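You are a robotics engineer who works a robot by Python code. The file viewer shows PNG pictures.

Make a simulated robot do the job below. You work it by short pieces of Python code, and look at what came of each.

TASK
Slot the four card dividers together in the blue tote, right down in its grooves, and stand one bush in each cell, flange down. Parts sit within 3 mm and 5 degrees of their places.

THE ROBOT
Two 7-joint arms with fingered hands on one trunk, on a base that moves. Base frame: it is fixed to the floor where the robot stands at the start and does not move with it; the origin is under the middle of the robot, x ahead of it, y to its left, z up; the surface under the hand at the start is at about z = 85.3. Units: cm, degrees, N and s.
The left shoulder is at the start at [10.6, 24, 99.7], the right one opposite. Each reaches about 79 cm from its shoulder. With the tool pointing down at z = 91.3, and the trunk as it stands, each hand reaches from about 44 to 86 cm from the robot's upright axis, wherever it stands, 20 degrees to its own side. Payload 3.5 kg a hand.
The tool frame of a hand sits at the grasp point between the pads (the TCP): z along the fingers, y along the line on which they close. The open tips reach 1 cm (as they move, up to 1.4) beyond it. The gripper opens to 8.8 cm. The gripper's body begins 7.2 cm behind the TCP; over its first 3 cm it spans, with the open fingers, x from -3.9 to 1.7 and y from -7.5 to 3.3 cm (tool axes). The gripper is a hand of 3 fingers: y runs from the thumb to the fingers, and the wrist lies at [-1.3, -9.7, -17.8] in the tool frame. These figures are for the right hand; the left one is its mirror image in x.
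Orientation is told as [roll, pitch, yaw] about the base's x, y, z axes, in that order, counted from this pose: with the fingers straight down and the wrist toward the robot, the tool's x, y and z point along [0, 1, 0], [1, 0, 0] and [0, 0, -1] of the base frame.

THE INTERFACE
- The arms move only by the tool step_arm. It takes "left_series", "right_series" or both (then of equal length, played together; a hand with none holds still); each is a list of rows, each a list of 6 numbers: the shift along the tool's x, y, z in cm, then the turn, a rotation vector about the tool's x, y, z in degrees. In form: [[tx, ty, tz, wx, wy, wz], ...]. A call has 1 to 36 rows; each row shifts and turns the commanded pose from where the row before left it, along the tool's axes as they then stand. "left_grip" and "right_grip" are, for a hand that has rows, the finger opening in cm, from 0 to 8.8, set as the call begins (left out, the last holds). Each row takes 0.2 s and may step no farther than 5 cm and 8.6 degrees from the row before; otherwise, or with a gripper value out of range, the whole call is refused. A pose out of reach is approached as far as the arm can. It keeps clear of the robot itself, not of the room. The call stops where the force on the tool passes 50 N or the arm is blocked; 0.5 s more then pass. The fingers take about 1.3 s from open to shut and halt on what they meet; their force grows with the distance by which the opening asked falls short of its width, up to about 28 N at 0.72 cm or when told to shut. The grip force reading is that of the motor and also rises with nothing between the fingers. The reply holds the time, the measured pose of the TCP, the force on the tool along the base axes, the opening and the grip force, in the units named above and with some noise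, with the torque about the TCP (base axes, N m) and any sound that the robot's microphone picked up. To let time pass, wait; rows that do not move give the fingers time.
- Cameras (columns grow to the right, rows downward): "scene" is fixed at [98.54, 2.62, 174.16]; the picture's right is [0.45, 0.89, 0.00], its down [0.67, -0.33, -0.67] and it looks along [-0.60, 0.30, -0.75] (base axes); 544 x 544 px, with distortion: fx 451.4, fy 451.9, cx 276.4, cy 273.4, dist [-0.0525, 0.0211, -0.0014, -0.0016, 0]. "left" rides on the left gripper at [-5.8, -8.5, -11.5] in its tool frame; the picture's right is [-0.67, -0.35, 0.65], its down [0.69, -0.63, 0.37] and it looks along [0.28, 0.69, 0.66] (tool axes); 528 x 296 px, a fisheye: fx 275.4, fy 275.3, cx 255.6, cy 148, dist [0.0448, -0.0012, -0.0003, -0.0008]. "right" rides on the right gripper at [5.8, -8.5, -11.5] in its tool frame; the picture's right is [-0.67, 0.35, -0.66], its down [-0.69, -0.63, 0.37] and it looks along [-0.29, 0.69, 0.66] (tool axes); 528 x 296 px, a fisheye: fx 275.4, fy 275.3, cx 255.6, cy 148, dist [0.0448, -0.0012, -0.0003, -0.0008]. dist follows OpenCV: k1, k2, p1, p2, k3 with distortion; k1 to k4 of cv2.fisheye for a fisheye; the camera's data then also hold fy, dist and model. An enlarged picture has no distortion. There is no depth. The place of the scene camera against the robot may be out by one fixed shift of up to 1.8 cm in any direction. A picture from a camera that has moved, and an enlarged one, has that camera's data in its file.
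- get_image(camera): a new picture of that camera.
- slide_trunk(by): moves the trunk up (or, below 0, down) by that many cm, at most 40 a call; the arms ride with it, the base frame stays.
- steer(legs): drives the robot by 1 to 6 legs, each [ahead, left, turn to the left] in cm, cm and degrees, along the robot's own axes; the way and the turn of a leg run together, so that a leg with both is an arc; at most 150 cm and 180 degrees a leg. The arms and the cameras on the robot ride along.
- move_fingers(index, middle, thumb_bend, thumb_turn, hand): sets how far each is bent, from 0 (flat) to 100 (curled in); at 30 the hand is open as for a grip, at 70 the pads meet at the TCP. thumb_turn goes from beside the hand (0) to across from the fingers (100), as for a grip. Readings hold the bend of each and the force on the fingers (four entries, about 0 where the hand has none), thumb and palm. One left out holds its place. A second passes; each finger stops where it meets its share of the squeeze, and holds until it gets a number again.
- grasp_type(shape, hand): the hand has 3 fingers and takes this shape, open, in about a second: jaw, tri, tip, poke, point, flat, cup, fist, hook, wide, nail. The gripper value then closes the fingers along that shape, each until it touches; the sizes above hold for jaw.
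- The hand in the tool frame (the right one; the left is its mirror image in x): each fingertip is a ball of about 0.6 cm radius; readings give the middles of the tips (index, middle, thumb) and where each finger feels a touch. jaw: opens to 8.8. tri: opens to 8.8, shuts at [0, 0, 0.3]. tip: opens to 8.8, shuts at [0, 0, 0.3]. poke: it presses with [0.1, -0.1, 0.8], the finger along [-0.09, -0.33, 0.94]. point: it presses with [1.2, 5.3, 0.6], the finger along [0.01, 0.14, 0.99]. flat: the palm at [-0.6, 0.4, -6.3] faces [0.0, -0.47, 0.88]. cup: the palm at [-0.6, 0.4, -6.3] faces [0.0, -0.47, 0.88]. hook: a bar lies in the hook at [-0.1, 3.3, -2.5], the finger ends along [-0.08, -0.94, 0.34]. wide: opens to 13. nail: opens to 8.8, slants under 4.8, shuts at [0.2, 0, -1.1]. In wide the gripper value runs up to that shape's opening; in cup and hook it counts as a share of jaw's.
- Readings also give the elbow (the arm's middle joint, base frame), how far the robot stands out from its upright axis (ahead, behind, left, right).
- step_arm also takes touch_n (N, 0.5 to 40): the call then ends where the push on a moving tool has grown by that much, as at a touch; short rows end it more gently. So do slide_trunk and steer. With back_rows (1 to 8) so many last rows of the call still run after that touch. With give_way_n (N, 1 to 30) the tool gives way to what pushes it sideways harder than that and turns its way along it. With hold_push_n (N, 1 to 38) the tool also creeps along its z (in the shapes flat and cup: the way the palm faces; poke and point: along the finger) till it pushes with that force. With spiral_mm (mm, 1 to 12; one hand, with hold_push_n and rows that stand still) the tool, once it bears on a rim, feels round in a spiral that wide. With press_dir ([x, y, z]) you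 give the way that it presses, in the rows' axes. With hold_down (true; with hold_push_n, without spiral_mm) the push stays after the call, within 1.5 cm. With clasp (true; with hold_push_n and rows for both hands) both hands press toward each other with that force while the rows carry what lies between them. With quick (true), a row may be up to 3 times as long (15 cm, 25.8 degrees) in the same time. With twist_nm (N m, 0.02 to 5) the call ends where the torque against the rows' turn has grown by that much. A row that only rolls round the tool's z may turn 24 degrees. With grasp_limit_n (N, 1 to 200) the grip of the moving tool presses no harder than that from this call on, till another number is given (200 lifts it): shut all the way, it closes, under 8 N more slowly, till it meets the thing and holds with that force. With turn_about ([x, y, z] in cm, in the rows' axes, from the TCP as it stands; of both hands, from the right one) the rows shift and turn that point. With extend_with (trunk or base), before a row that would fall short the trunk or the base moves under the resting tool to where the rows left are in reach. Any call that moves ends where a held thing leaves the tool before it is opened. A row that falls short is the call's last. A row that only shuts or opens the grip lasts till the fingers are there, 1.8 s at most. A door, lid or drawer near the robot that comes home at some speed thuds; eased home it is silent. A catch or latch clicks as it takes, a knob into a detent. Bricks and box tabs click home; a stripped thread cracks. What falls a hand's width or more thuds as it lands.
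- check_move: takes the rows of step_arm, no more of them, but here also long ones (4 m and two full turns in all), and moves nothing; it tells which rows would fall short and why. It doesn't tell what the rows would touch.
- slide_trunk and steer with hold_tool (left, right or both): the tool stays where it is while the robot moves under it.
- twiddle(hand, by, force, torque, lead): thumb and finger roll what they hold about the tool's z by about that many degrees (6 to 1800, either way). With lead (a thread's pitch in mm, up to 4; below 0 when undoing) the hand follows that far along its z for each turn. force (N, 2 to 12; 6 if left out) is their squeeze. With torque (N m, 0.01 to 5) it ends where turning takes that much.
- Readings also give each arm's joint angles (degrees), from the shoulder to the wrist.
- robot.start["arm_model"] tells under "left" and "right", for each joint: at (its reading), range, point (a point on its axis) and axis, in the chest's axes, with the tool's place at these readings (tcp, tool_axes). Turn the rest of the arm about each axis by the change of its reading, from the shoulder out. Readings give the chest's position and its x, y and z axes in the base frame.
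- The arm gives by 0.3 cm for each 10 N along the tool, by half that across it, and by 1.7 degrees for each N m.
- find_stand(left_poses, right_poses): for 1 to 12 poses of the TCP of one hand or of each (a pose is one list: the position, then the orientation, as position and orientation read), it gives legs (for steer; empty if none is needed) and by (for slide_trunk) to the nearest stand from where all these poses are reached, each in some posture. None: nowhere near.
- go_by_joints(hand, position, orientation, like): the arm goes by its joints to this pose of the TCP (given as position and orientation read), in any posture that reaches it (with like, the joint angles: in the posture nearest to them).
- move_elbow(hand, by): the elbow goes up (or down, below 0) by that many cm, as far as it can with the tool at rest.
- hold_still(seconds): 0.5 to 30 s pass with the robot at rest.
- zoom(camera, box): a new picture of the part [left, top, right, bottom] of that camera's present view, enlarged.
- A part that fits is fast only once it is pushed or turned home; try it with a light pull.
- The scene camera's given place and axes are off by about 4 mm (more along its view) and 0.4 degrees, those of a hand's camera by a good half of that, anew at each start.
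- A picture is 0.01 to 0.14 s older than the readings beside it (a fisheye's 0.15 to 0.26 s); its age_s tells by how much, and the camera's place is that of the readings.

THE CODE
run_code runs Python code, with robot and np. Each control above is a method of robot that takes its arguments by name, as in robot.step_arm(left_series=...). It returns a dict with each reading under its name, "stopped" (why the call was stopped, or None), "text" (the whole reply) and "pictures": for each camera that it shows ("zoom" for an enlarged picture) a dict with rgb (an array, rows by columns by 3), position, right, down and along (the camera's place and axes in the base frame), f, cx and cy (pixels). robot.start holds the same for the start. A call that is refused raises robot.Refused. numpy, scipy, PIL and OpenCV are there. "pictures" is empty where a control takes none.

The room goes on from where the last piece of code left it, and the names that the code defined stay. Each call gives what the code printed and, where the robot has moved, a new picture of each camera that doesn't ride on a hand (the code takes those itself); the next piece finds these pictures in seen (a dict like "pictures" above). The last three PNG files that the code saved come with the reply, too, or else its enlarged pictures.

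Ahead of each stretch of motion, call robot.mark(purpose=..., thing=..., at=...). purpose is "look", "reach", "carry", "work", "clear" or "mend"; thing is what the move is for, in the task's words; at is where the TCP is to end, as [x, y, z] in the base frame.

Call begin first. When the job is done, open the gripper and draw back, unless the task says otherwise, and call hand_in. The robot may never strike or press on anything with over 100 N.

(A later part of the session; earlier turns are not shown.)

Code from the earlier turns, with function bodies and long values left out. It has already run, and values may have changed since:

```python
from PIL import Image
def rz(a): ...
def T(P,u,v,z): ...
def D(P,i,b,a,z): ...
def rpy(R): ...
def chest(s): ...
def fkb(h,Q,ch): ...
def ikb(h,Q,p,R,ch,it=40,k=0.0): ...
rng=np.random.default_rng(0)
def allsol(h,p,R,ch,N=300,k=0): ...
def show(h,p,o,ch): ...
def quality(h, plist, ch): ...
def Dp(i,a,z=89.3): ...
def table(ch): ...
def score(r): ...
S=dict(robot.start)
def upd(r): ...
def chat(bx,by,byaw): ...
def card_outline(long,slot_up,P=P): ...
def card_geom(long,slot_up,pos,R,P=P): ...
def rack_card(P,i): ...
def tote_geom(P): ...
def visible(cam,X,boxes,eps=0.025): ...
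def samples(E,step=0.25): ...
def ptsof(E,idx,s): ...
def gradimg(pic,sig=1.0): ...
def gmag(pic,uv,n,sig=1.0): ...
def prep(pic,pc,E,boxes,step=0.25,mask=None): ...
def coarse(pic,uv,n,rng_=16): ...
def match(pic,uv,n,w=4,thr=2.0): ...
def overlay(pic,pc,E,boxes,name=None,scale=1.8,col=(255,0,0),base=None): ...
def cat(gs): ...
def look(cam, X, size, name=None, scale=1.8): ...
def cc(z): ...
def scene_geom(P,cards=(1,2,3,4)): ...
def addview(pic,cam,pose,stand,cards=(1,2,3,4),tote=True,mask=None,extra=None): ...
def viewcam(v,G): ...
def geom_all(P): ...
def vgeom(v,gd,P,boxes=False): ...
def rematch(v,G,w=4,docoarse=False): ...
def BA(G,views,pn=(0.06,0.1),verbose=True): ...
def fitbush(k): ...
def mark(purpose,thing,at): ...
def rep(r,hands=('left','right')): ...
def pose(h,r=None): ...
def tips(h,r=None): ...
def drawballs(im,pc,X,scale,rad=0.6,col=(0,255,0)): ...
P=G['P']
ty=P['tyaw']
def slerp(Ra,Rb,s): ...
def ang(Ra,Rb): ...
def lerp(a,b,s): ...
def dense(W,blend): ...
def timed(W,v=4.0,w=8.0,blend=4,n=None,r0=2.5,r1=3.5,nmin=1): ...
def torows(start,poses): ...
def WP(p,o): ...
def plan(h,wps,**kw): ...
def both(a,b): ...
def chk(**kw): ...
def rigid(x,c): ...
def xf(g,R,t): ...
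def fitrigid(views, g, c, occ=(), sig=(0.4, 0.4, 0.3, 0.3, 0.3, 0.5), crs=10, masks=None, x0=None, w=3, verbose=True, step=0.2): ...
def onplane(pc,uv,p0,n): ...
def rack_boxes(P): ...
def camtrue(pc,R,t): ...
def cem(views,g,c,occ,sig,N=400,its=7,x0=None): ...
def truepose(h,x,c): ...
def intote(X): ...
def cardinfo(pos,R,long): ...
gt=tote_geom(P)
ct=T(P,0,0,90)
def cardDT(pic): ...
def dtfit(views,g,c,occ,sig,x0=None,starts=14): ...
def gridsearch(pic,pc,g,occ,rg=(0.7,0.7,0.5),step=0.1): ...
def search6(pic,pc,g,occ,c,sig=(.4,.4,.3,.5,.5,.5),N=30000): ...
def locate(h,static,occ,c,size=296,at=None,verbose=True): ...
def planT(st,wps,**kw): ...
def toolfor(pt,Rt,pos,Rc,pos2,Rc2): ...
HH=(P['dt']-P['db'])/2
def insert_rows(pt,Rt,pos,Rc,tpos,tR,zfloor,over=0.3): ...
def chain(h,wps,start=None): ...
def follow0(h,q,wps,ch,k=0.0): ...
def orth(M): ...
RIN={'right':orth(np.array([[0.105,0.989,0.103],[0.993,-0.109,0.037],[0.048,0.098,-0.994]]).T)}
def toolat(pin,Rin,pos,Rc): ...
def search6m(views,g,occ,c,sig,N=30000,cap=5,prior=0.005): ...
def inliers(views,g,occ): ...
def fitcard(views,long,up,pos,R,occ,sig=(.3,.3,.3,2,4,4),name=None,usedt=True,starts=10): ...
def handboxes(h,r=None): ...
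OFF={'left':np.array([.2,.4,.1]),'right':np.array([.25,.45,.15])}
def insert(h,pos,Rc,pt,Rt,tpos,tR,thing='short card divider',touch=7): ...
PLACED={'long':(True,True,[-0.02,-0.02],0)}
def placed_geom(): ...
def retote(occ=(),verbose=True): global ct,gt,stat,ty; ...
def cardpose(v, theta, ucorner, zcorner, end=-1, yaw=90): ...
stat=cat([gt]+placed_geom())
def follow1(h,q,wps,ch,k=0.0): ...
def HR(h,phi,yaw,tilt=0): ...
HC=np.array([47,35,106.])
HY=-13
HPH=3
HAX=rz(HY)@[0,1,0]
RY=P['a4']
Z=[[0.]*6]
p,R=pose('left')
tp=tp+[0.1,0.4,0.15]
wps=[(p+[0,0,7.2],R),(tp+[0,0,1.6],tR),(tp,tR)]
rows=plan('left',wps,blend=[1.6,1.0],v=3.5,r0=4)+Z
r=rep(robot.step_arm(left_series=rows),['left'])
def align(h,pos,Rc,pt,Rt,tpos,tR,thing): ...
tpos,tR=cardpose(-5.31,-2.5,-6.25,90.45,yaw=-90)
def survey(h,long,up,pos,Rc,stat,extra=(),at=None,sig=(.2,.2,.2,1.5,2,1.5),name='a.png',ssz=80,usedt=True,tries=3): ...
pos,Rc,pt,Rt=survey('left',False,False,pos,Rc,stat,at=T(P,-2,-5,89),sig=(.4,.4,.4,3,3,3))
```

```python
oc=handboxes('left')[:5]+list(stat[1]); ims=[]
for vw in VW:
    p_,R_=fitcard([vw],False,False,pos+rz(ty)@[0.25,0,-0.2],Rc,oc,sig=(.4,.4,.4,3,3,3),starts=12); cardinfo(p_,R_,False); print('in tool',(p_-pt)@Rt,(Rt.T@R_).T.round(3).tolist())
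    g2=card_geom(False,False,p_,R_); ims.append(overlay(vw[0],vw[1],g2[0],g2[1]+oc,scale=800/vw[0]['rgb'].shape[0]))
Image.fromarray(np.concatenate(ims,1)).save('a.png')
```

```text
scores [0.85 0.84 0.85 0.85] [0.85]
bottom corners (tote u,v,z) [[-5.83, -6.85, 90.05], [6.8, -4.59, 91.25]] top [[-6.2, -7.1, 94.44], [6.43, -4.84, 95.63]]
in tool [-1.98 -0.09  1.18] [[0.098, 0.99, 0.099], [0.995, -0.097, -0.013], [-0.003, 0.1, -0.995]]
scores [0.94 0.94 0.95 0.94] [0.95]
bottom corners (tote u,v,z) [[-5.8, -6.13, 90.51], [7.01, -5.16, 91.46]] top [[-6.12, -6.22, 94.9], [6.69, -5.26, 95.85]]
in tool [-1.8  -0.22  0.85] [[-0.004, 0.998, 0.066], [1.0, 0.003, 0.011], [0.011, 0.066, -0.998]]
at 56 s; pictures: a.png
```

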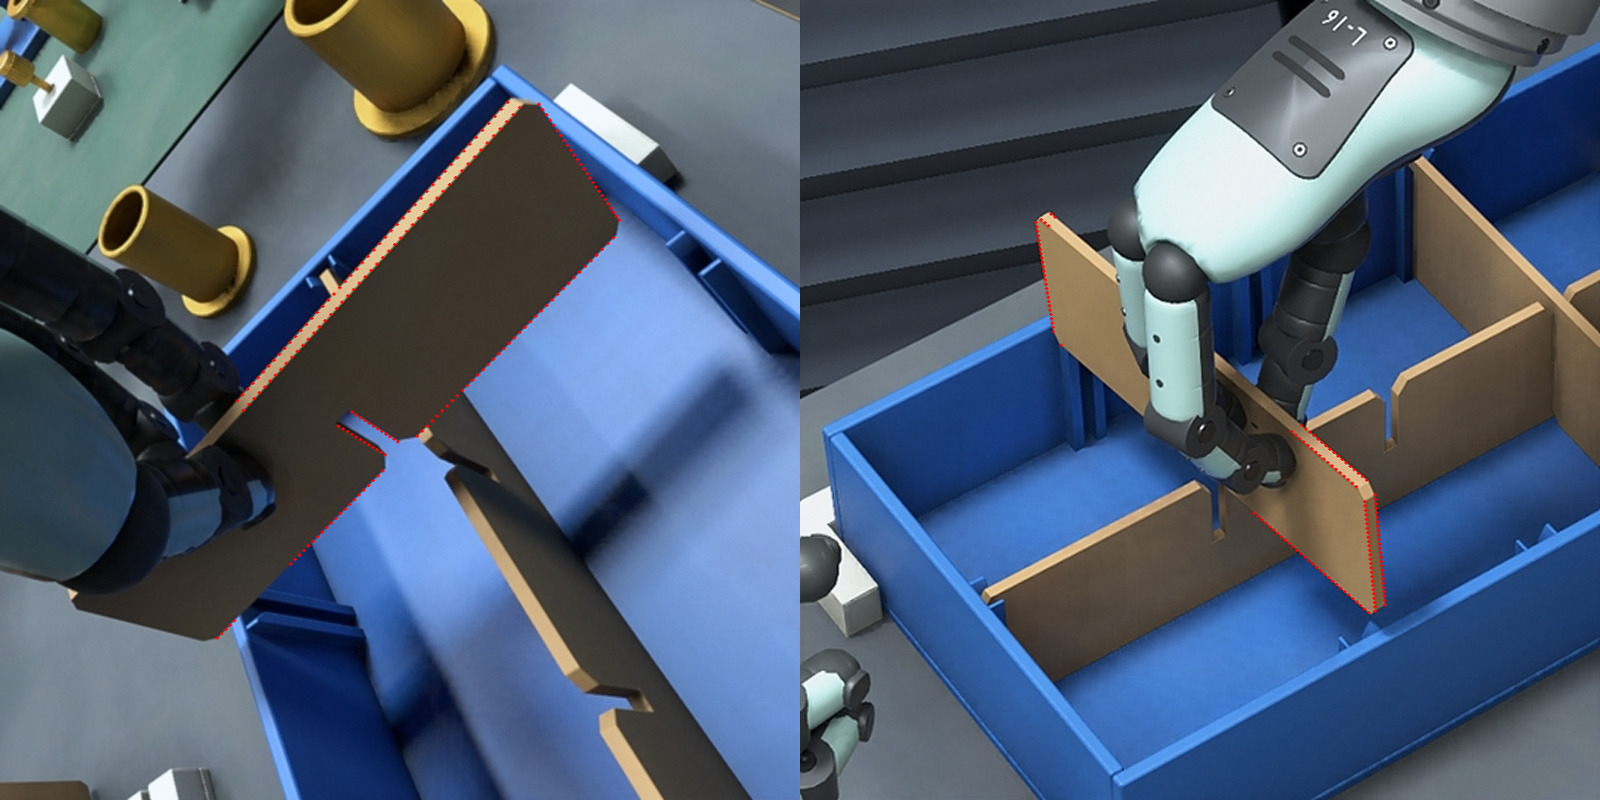

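```python
def quickfit(h,pos,Rc,x=None):
    oc=handboxes(h)[:5]+list(stat[1]); zs=look('scene',[pos],80); V2=look(h,[pos],240); p,R=pose(h); out=[]
    for vw,o in(((V2,cc(V2)),OFF[h]),((zs,cc(zs)),0*OFF[h])):
        p_,R_=fitcard([vw],False,False,pos+o,Rc,oc,sig=(.4,.4,.4,3,3,4),starts=6); cardinfo(p_-o,R_,False); out.append((p_-o,R_))
    return out
OFF['left']=np.array([.4,.6,.27])
for k in range(2):
    r=robot.hold_still(seconds=0.5); upd(r); print(r['time'],r['left_fingertips'],r['left_finger forces'],r['left_gripper_force'],r['left_bend'],r['left_contact_force'])
    o=quickfit('left',p_,R_)
```

```text
56.9 [[-0.81, 0.3, 0.27], [0.75, 0.51, 0.46], [-0.09, -0.63, 0.2]] [10.4, 7.3, 0.1, 0.0, 17.6, 0.1] 18.2 [71.0, 70.0, 69.0, 100.0] [0.5, 0.8, 0.3]
scores [0.55 0.89 0.88 0.88] [0.89]
bottom corners (tote u,v,z) [[-6.31, -5.13, 90.71], [6.58, -5.37, 90.82]] top [[-6.35, -5.38, 95.11], [6.54, -5.63, 95.22]]
scores [0.6  0.57 0.95 0.95] [0.95]
bottom corners (tote u,v,z) [[-6.07, -5.36, 90.8], [6.82, -5.42, 91.16]] top [[-6.19, -5.53, 95.2], [6.69, -5.59, 95.56]]
57.4 [[-0.81, 0.3, 0.27], [0.83, 0.47, 0.3], [-0.09, -0.63, 0.2]] [10.4, 7.3, 0.0, 0.1, 17.7, 0.0] 17.9 [71.0, 70.0, 69.0, 100.0] [-0.4, -0.1, -0.2]
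scores [0.66 0.87 0.88 0.88] [0.88]
bottom corners (tote u,v,z) [[-6.24, -5.28, 90.6], [6.64, -5.29, 90.88]] top [[-6.34, -5.52, 95.0], [6.55, -5.53, 95.28]]
scores [0.61 0.74 0.95 0.95] [0.95]
bottom corners (tote u,v,z) [[-6.02, -5.38, 90.79], [6.87, -5.42, 91.21]] top [[-6.16, -5.56, 95.19], [6.72, -5.6, 95.61]]
at 57 s; pictures: scene, 244_zoom.png, 246_zoom.png, 248_zoom.png
```

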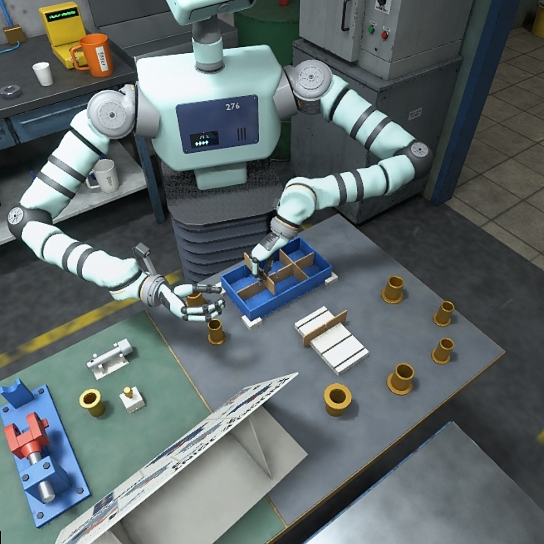

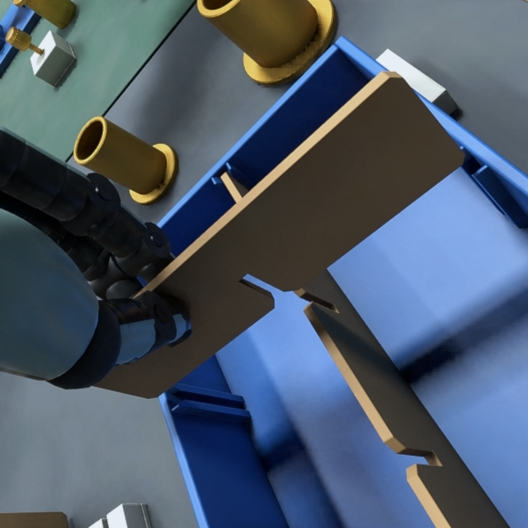

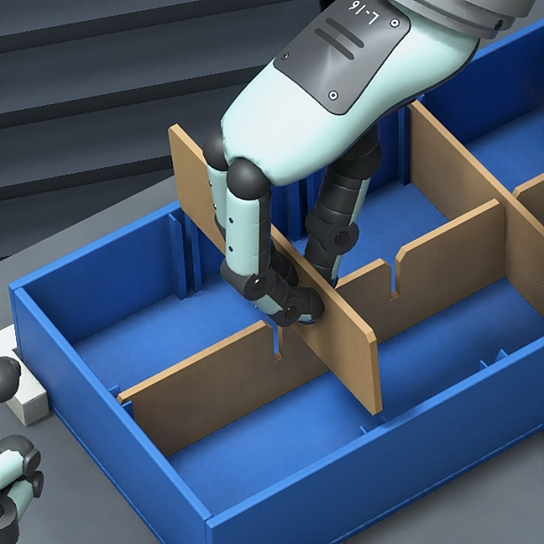

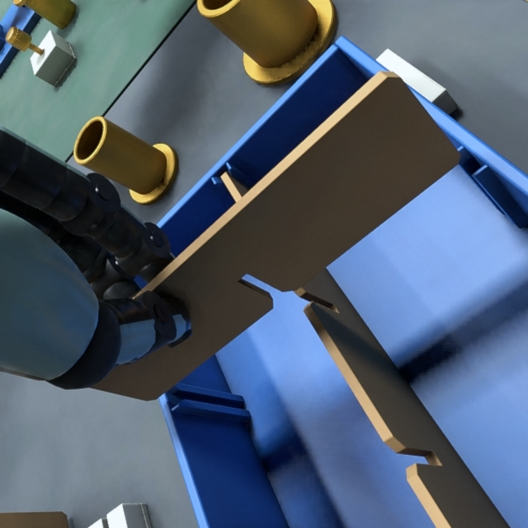

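```python
pos,Rc,pt,Rt=survey('left',False,False,o[0][0],o[0][1],stat,at=T(P,-2,-5,89),sig=(.2,.2,.2,1.5,1.5,1.5),usedt=False)
```

```text
fit [ 0.39  0.61  0.29 -0.22  0.14 -0.08] sd [0.   0.01 0.01 0.1  0.08 0.04] n/med [(863, 0.28)]
scores [0.81 0.81 0.82 0.81 0.81 0.81 0.47] [0.8, 0.84]
bottom corners (tote u,v,z) [[-6.23, -5.26, 90.64], [6.65, -5.27, 90.93]] top [[-6.33, -5.47, 95.04], [6.55, -5.48, 95.33]]
in tool [-2.09 -0.56  1.  ] axes [[-0.083, 0.992, 0.091], [0.995, 0.077, 0.068], [0.061, 0.096, -0.994]] true tool [32.21 31.27 94.19] [  4.99  -2.91 -77.53]
at 57 s; pictures: a.png
```

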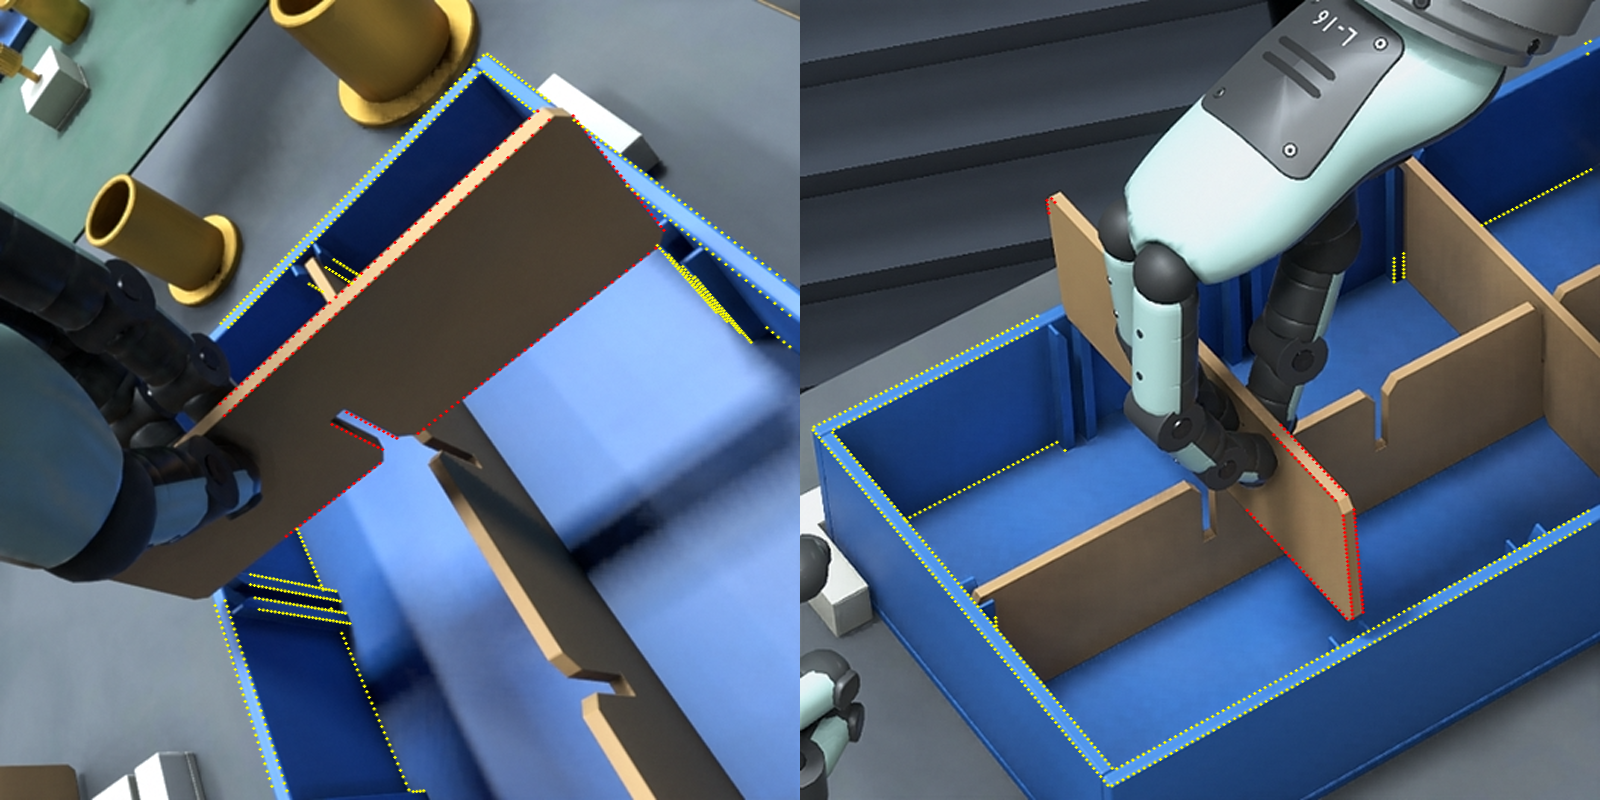

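```python
def toein(h,pos,Rc,pt,Rt,v,yaw,touch=7):
    seq=[(-2.4,-6.27,90.35),(-2.8,-6.29,90.05),(-2.8,-6.34,89.78),(-2.8,-6.48,89.68),(-2.0,-6.49,89.55),(-1.0,-6.48,89.3),(0,-6.45,88.9)]
    z=88.9
    while z>P['fl']-0.3+1e-6: z=max(P['fl']-0.3,z-(0.5 if z>P['fl']+0.7 else 0.2)); seq.append((0,-6.44,z))
    rows=torows((pt,Rt),[toolfor(pt,Rt,pos,Rc,*cardpose(v,th,u,z,yaw=yaw)) for th,u,z in seq]); assert chk(**{h+'_series':rows}); z0=pose(h)[0][2]
    mark('work','short card divider',pose(h)[0]-[0,0,pos[2]-HH-P['fl']])
    r=rep(robot.step_arm(**{h+'_series':rows},touch_n=touch),[h]); dz=r[h+'_position'][2]-z0; print(len(rows),'rows; went',round(dz,2),'of',round(pos[2]-HH-P['fl'],2))
    return T(P,0,v,max(pos[2]+dz,P['fl']+HH)),rz(ty+yaw)
pos,Rc=toein('left',pos,Rc,pt,Rt,-5.31,-90)
retote(handboxes('left')+card_geom(False,False,pos,Rc)[1])
pos,Rc,pt,Rt=survey('left',False,False,pos,Rc,stat,at=T(P,-2,-5,89),sig=(.15,.15,.2,1,1,1),usedt=False,tries=2)
```

```text
t 59.5 stopped: stopped in row 7 (left hand): the force on the tool changed by as much as was asked; the commanded pose now lies on the row's line, as far along as the tool got
left pos [32.36, 32.0, 93.35] ori [4.3, -5.4, -78.0] F [0.8, -0.6, 0.3] T [0.01, -0.03, -0.08] w 0.05 gf 18.0
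   tips [[-0.18, 0.46, 0.19], [0.95, 0.37, 0.31], [0.04, -0.56, 0.2]] ff [8.8, 9.0, 0.0, 0.0, 18.3, 0.1] q [56.9, 51.9, -72.2, 128.4, 57.0, -58.0, 44.3] elbow [31.64, 71.61, 113.14]
  * left_touch : [[-0.21, -0.04, 0.17], [1.04, 0.05, 0.33], [0.03, -0.17, 0.22]]
  * left joints allow a turn about the tool's z of : [270.0, -100.0]
  * stopped in row 7 (left hand) : the force on the tool changed by as much as was asked; the commanded pose now lies on the row's line, as far along as the tool got
16 rows; went -1.14 of 5.17
fit [ 0.11  0.    0.   -0.    0.    0.52] sd [0.01 0.01 0.   0.01 0.01 0.04] n/med [(650, 0.25)]
fit [ 0.4   0.43  0.28 -0.16  0.28 -0.21] sd [0.   0.01 0.01 0.1  0.09 0.05] n/med [(762, 0.49)]
scores [0.83 0.83 0.83 0.53 0.84 0.54 0.15] [0.82, 0.86]
bottom corners (tote u,v,z) [[-6.35, -5.26, 88.93], [6.49, -5.08, 90.0]] top [[-6.71, -5.49, 93.31], [6.13, -5.31, 94.39]]
in tool [-2.03 -0.36  1.22] axes [[-0.055, 0.989, 0.139], [0.998, 0.055, 0.002], [-0.006, 0.139, -0.99]] true tool [31.96 31.57 93.07] [  4.61  -5.3  -77.81]
at 59 s; pictures: scene, a.png
```

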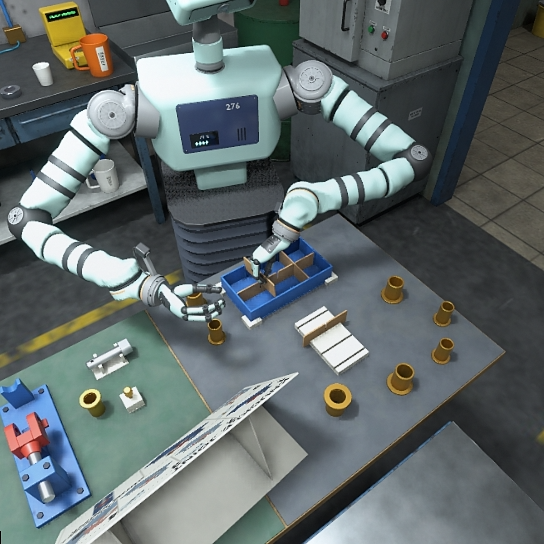

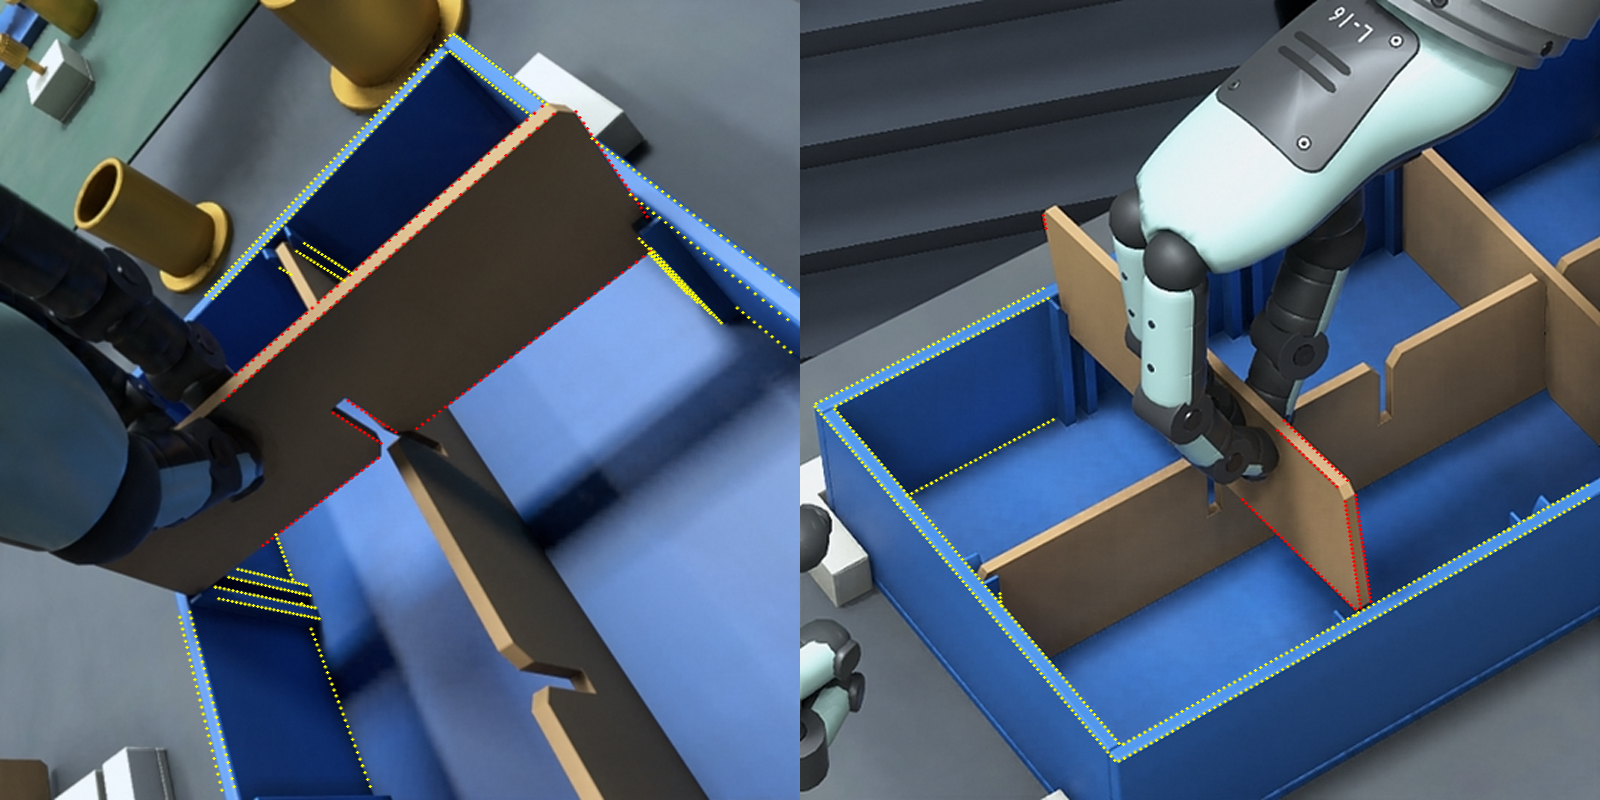

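```python
g2=card_geom(False,False,pos,Rc)
za=look('scene',[T(P,6.5,-5.3,90.2)],24,'a.png',1.6); zb=look('left',[T(P,6.5,-5.3,90)],50,'b.png',1.6); zc=look('left',[T(P,-6.5,-5.3,90)],60,'c.png',1.6)
```

```text
at 59 s; pictures: a.png, b.png, c.png
```

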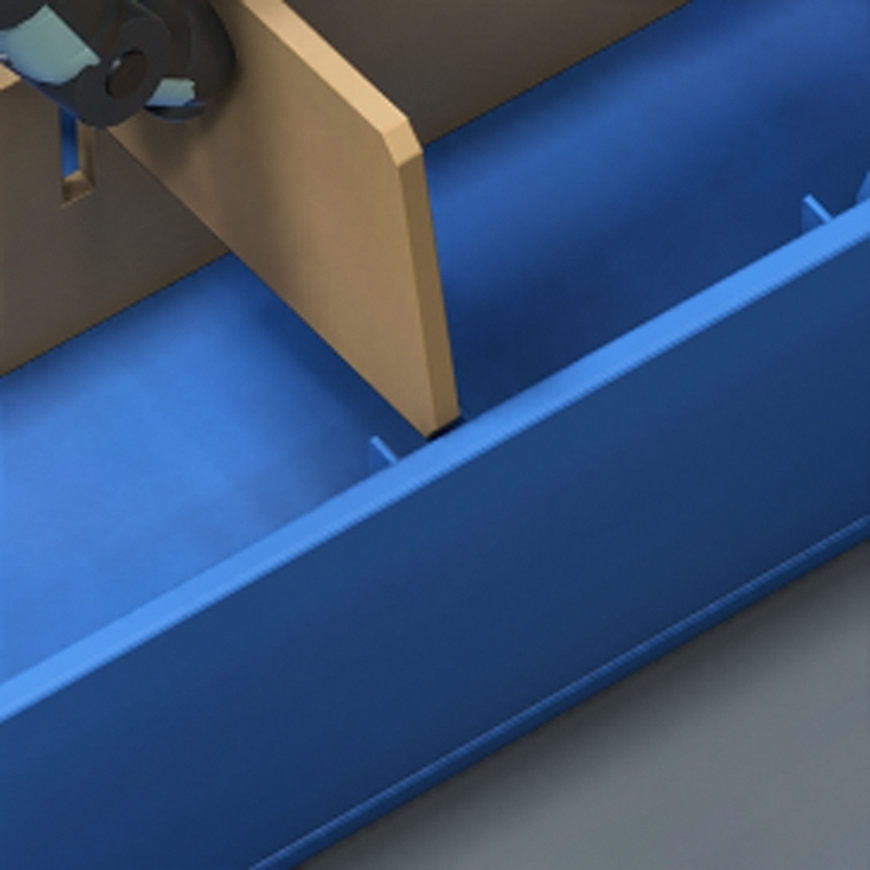

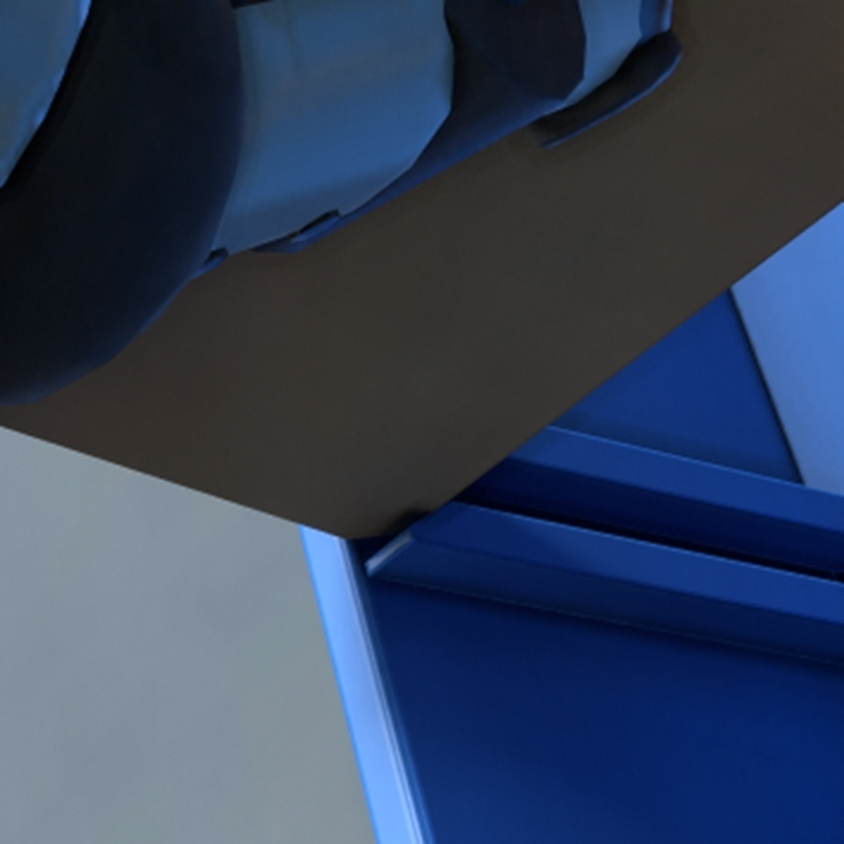

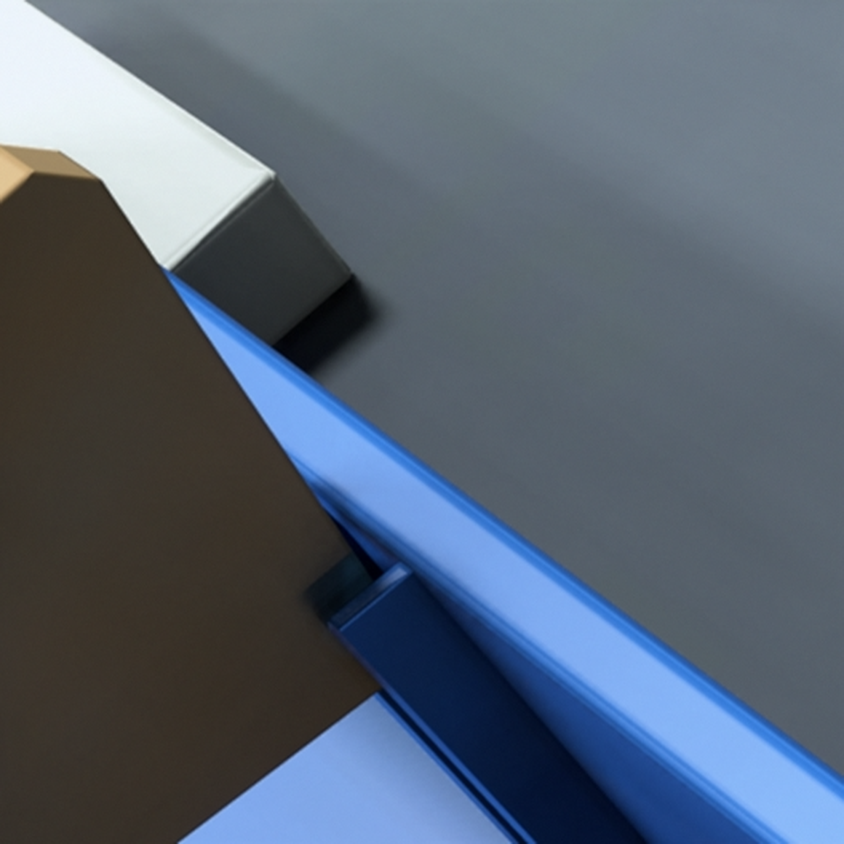

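```python
def runseq(h,pos,Rc,pt,Rt,v,yaw,seq,touch=7,purpose='work'):
    seq=list(seq); z=seq[-1][2]
    while z>P['fl']-0.3+1e-6: z=max(P['fl']-0.3,z-(0.5 if z>P['fl']+0.7 else 0.2)); seq.append((0,-6.44,z))
    rows=torows((pt,Rt),[toolfor(pt,Rt,pos,Rc,*cardpose(v,th,u,z,yaw=yaw)) for th,u,z in seq]); assert chk(**{h+'_series':rows}); z0=pose(h)[0][2]
    mark(purpose,'short card divider',pose(h)[0]-[0,0,pos[2]-HH-P['fl']])
    r=rep(robot.step_arm(**{h+'_series':rows},touch_n=touch),[h]); dz=r[h+'_position'][2]-z0; print(len(rows),'rows; went',round(dz,2),'of',round(pos[2]-HH-P['fl'],2))
    return T(P,0,v,max(pos[2]+dz,P['fl']+HH)),rz(ty+yaw)
pos,Rc=runseq('left',pos,Rc,pt,Rt,-5.34,-90,[(-4.6,-6.39,88.98),(-3.6,-6.42,88.96),(-2.4,-6.44,88.92),(-1.2,-6.45,88.8),(0,-6.44,88.55)])
retote(handboxes('left')+card_geom(False,False,pos,Rc)[1])
pos,Rc,pt,Rt=survey('left',False,False,pos,Rc,stat,at=T(P,-2,-5,89),sig=(.15,.15,.2,1,1,1),usedt=False,tries=2)
```

```text
t 62.8 stopped: None
left pos [32.53, 31.91, 89.26] ori [-0.9, -8.4, -78.1] F [-0.5, 0.3, 6.1] T [0.0, 0.01, -0.05] w 0.05 gf 17.8
   tips [[-0.74, 0.24, 0.2], [0.95, 0.37, 0.31], [-0.13, -0.6, 0.25]] ff [9.9, 10.3, 0.0, 0.1, 20.2, 0.0] q [51.6, 51.5, -73.6, 121.3, 55.2, -44.8, 34.5] elbow [30.42, 72.63, 111.13]
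  * left_touch : [[-0.68, 0.06, 0.19], [1.03, 0.01, 0.23], [-0.15, -0.36, 0.2]]
  * left joints allow a turn about the tool's z of : [20.0, -110.0]
14 rows; went -4.09 of 3.85
fit [-0.02 -0.09  0.   -0.    0.   -0.06] sd [0.01 0.01 0.   0.01 0.01 0.04] n/med [(637, 0.25)]
fit [ 0.24  0.44  0.22 -0.17  0.21 -0.2 ] sd [0.   0.01 0.01 0.07 0.07 0.04] n/med [(662, 0.49)]
scores [0.87 0.88] [0.92, 0.83]
bottom corners (tote u,v,z) [[-6.16, -5.27, 85.63], [6.73, -5.21, 85.67]] top [[-6.17, -5.3, 90.04], [6.72, -5.24, 90.07]]
in tool [-1.9  -0.48  1.15] axes [[-0.053, 0.987, 0.151], [0.998, 0.055, -0.006], [-0.014, 0.15, -0.989]] true tool [32.31 31.48 89.04] [ -0.66  -8.28 -77.93]
at 63 s; pictures: scene, a.png
```

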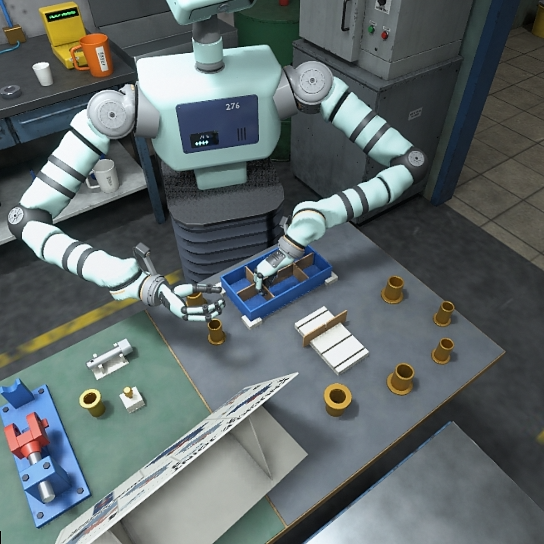

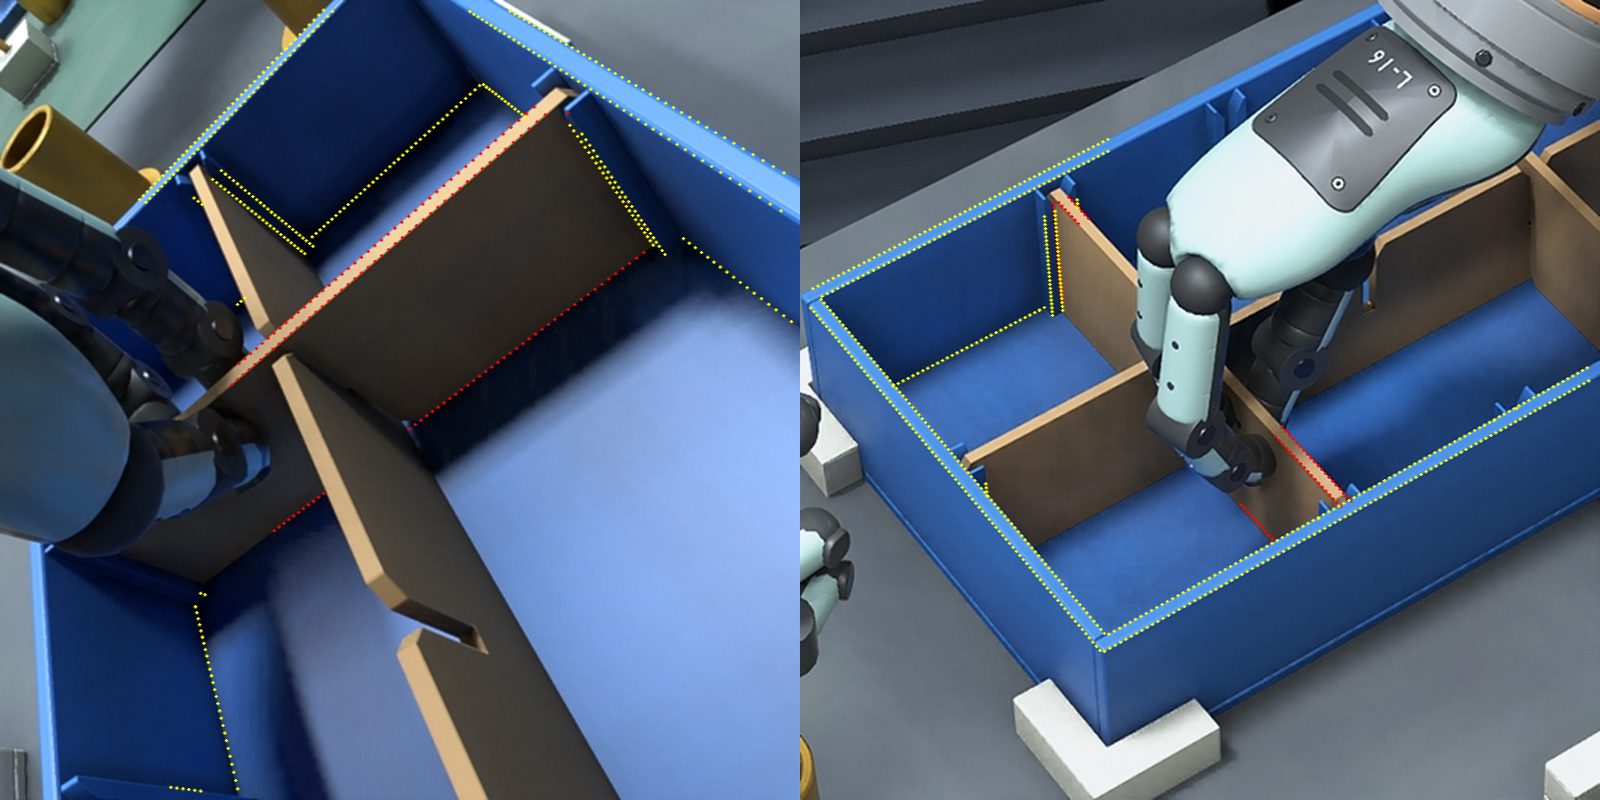

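```python
PLACED['D4']=(False,False,[0.02,-5.28],90); stat=cat([gt]+placed_geom())
p,R=pose('left'); c2=D(P,2,0,2.6,89.35); tgt=D(P,2,0.1,2.6,89.35)+[0.08,0.45,0.2]
rows=Z+plan('left',[(p+[0,0,5],R),(tgt+[0,0,5],(0,0,RY)),(tgt,(0,0,RY))],blend=2.5,v=3.5,w=8.3,r0=3,r1=4)+Z; print(len(rows)); assert chk(left_series=rows)
mark('reach','short card divider',tgt)
r=rep(robot.step_arm(left_series=rows,left_grip=1.8),['left'])
rk=rack_card(P,2)
V=look('left',[D(P,2,0,-1,88.5)],220); pc=cc(V); oc=rack_boxes(P)+handboxes('left')
x=fitrigid([(V,pc)],rk,c2,oc,sig=(.3,.3,.15,.2,.2,.3),crs=0,x0=search6(V,pc,rk,oc,c2,sig=(.3,.4,.2,.2,.2,.2)),w=2)
im=overlay(V,camtrue(pc,*rigid(x,c2)),rk[0],list(rk[1])+oc); drawballs(im,cc(V),tips('left'),1.8,0.5); Image.fromarray(im).save('a.png')
pt,Rt=truepose('left',x,c2); print('card point in tool',(c2-pt)@Rt,rpy(Rt))
look('scene',[T(P,0,0,88.5)],125,'b.png',1.7);
```

```text
19
t 68.5 stopped: None
left pos [48.45, 42.59, 89.4] ori [0.0, 0.1, 8.4] F [-0.1, 0.1, 0.0] T [0.02, -0.01, -0.01] w 1.97 gf 0.1
   tips [[-0.49, 1.34, 0.29], [1.01, 1.52, 0.29], [0.04, -1.61, 0.11]] ff [0.1, 0.1, 0.0, 0.0, 0.0, 0.1] q [50.7, 45.6, -61.3, 107.7, 58.9, -105.9, 122.5] elbow [30.81, 70.22, 109.27]
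  * left joints allow a turn about the tool's z of : [310.0, -40.0]
fit [ 0.08  0.39  0.06 -0.02  0.03 -0.05] sd [0.02 0.01 0.03 0.16 0.17 0.16] n/med [(107, 0.02)]
card point in tool [-0.15 -0.2  -0.01] [0.02 0.07 8.45]
at 69 s; pictures: scene, a.png, b.png
```

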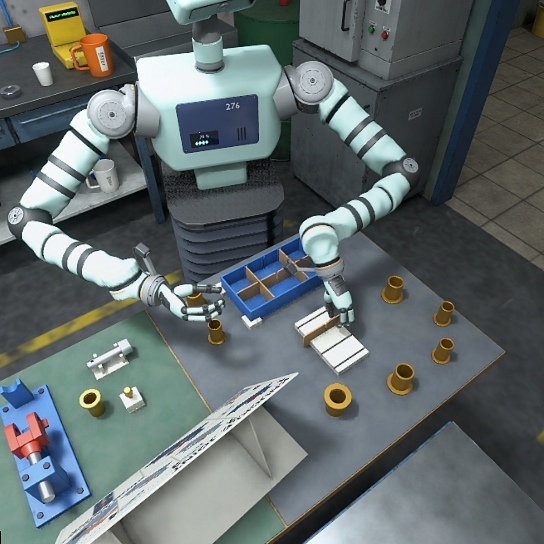

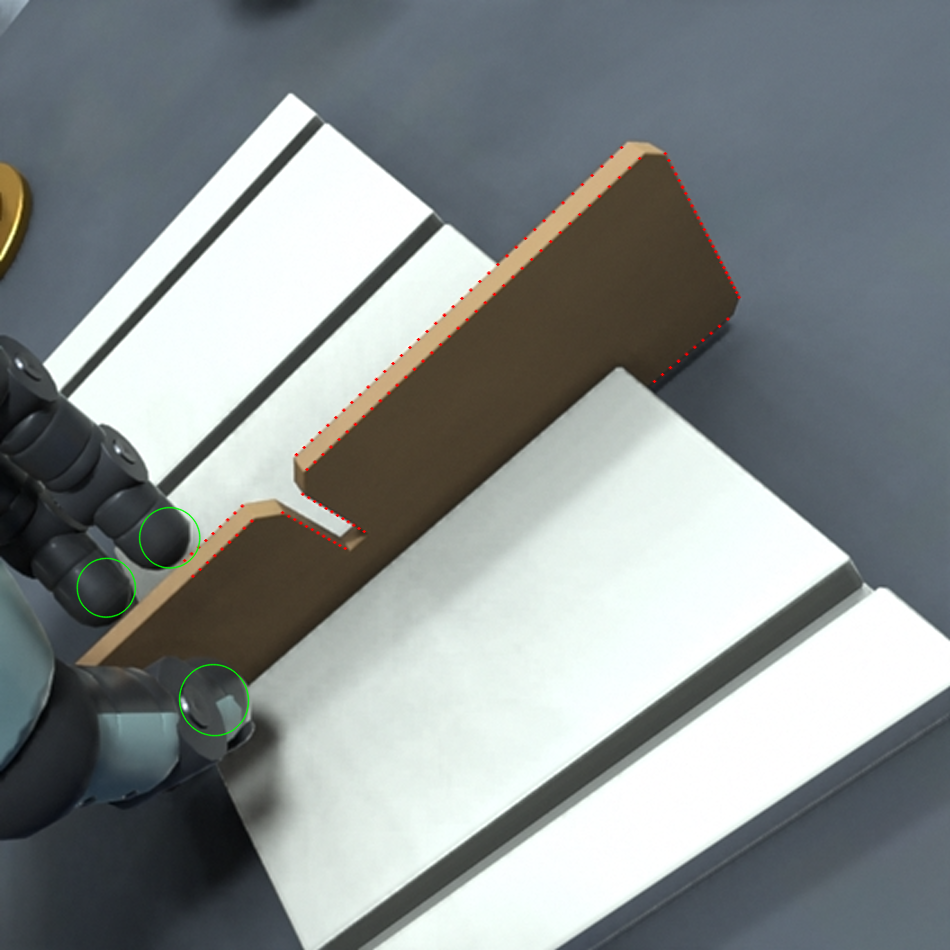

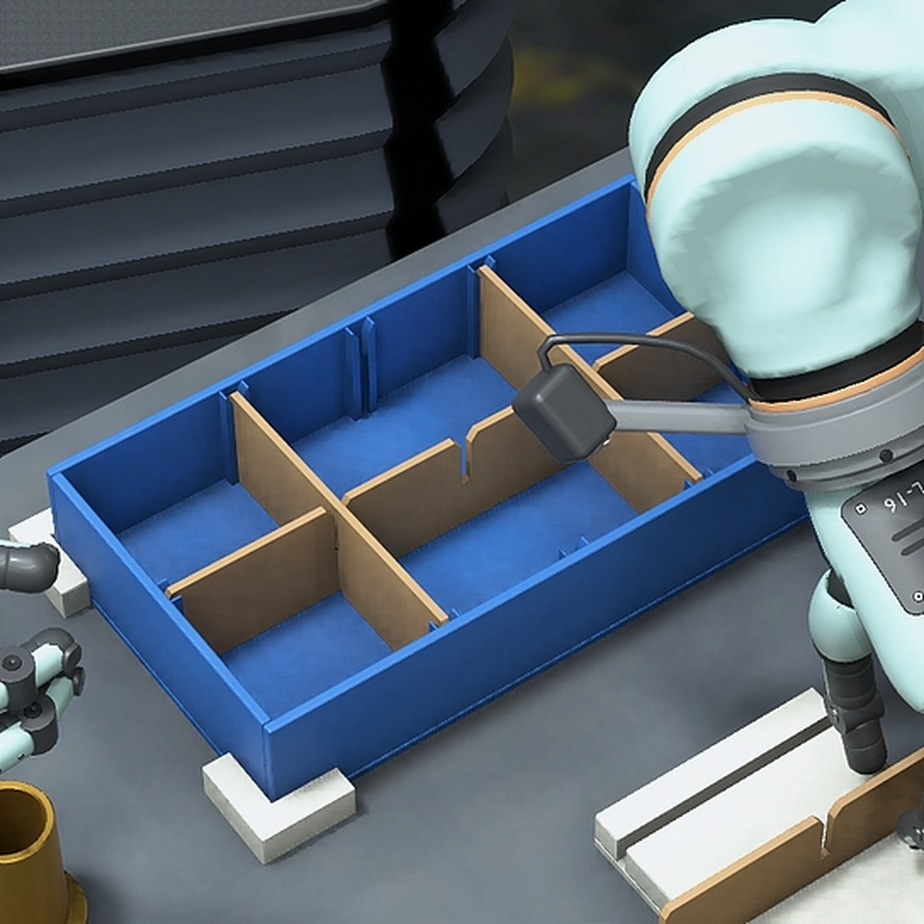

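```python
mark('reach','short card divider',pose('left')[0])
r=rep(robot.step_arm(left_series=[[0,-0.05,0.0,0,0,0]]+Z*3,left_grip=0,grasp_limit_n=14),['left'])
p,R=pose('left'); RL=HR('left',HPH,HY); RR=HR('right',HPH,HY)
wl=[(p+[0,0,5],R),(HC+HAX*1.3,RL)]
follow0('left',S['left_joint angles'],wl,chest(S))
rl=plan('left',wl,blend=2.2,v=3.5,w=8,r0=3,r1=3.5); rr=plan('right',[(HC-HAX*6,RR)],v=3)
rr=Z*(len(rl)-len(rr)+1)+rr+Z; rl=rl+Z*2; print(len(rl),len(rr))
assert chk(left_series=rl,right_series=rr) and r['left_finger forces'][4]>2
mark('carry','short card divider',HC+HAX*1.3)
r=rep(robot.step_arm(left_series=rl,right_series=rr,right_grip=2.4))
pl_,Rl_=pose('left'); pos=pl_+Rl_@[-2.75,-0.35,1.25]; Rc=Rl_@RIN['left']
look('right',[pos],260,'a.png'); look('scene',[pos],110,'b.png',1.7); look('left',[pos],260,'c.png');
```

```text
t 70.3 stopped: None
left pos [48.56, 42.67, 89.41] ori [0.0, 0.1, 8.4] F [0.9, 0.0, -0.1] T [0.01, -0.07, 0.05] w 0.0 gf 13.9
   tips [[-0.83, 0.28, 0.27], [1.04, 0.29, 0.35], [-0.02, -0.69, 0.12]] ff [8.8, 6.3, 0.2, 0.1, 14.9, 0.1] q [50.7, 45.7, -61.3, 107.7, 58.7, -105.6, 122.4] elbow [30.69, 70.12, 109.51]
  * left_mean force : [-0.1, 0.19, -0.11]
  * left_touch : [[-0.78, 0.04, 0.31], [0.94, 0.02, 0.32], [0.08, -0.36, 0.25]]
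  * right_mean force : [0.06, 0.31, -0.33]
  * left joints allow a turn about the tool's z of : [310.0, -40.0]
[48.56 42.67 94.41] err 0.0 margin 33 elbow [ 31.  70. 112.] minz 111 q [  54.   48.  -58.  111.   68. -112.  124.]
[ 47.29  36.27 106.  ] err 0.0 margin 27 elbow [ 21.  75. 103.] minz 103 q [ 23.  46. -26. 104. 118. -24.  38.]
18 18
t 74.5 stopped: None
left pos [47.17, 36.09, 105.93] ori [-89.7, 2.8, -13.1] F [-0.2, 0.6, 0.4] T [0.04, 0.03, 0.0] w 0.0 gf 13.9
   tips [[-0.83, 0.28, 0.27], [0.95, 0.26, 0.32], [-0.25, -0.75, 0.3]] ff [9.1, 5.7, 0.0, 0.0, 14.9, 0.0] q [23.3, 46.5, -26.8, 106.0, 115.6, -22.8, 39.6] elbow [21.45, 76.09, 102.88]
right pos [45.49, 29.36, 106.02] ori [89.8, 3.0, -12.9] F [0.8, 0.2, -0.1] T [0.01, 0.02, -0.02] w 2.02 gf 0.0
   tips [[0.54, 1.8, 0.52], [-1.0, 1.84, 0.38], [-0.02, -1.85, 0.24]] ff [0.0, 0.0, 0.0, 0.0, 0.0, 0.0] q [51.1, 44.2, -65.0, 106.1, 137.4, 19.0, 7.1] elbow [13.83, -8.16, 109.05]
  * left_touch : [[-0.84, -0.03, 0.34], [0.99, -0.17, 0.18], [-0.21, -0.39, 0.31]]
  * left joints allow a turn about the tool's z of : [100.0, -120.0]
  * right joints allow a turn about the tool's z of : [130.0, -250.0]
at 75 s; pictures: scene, a.png, b.png, c.png
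```

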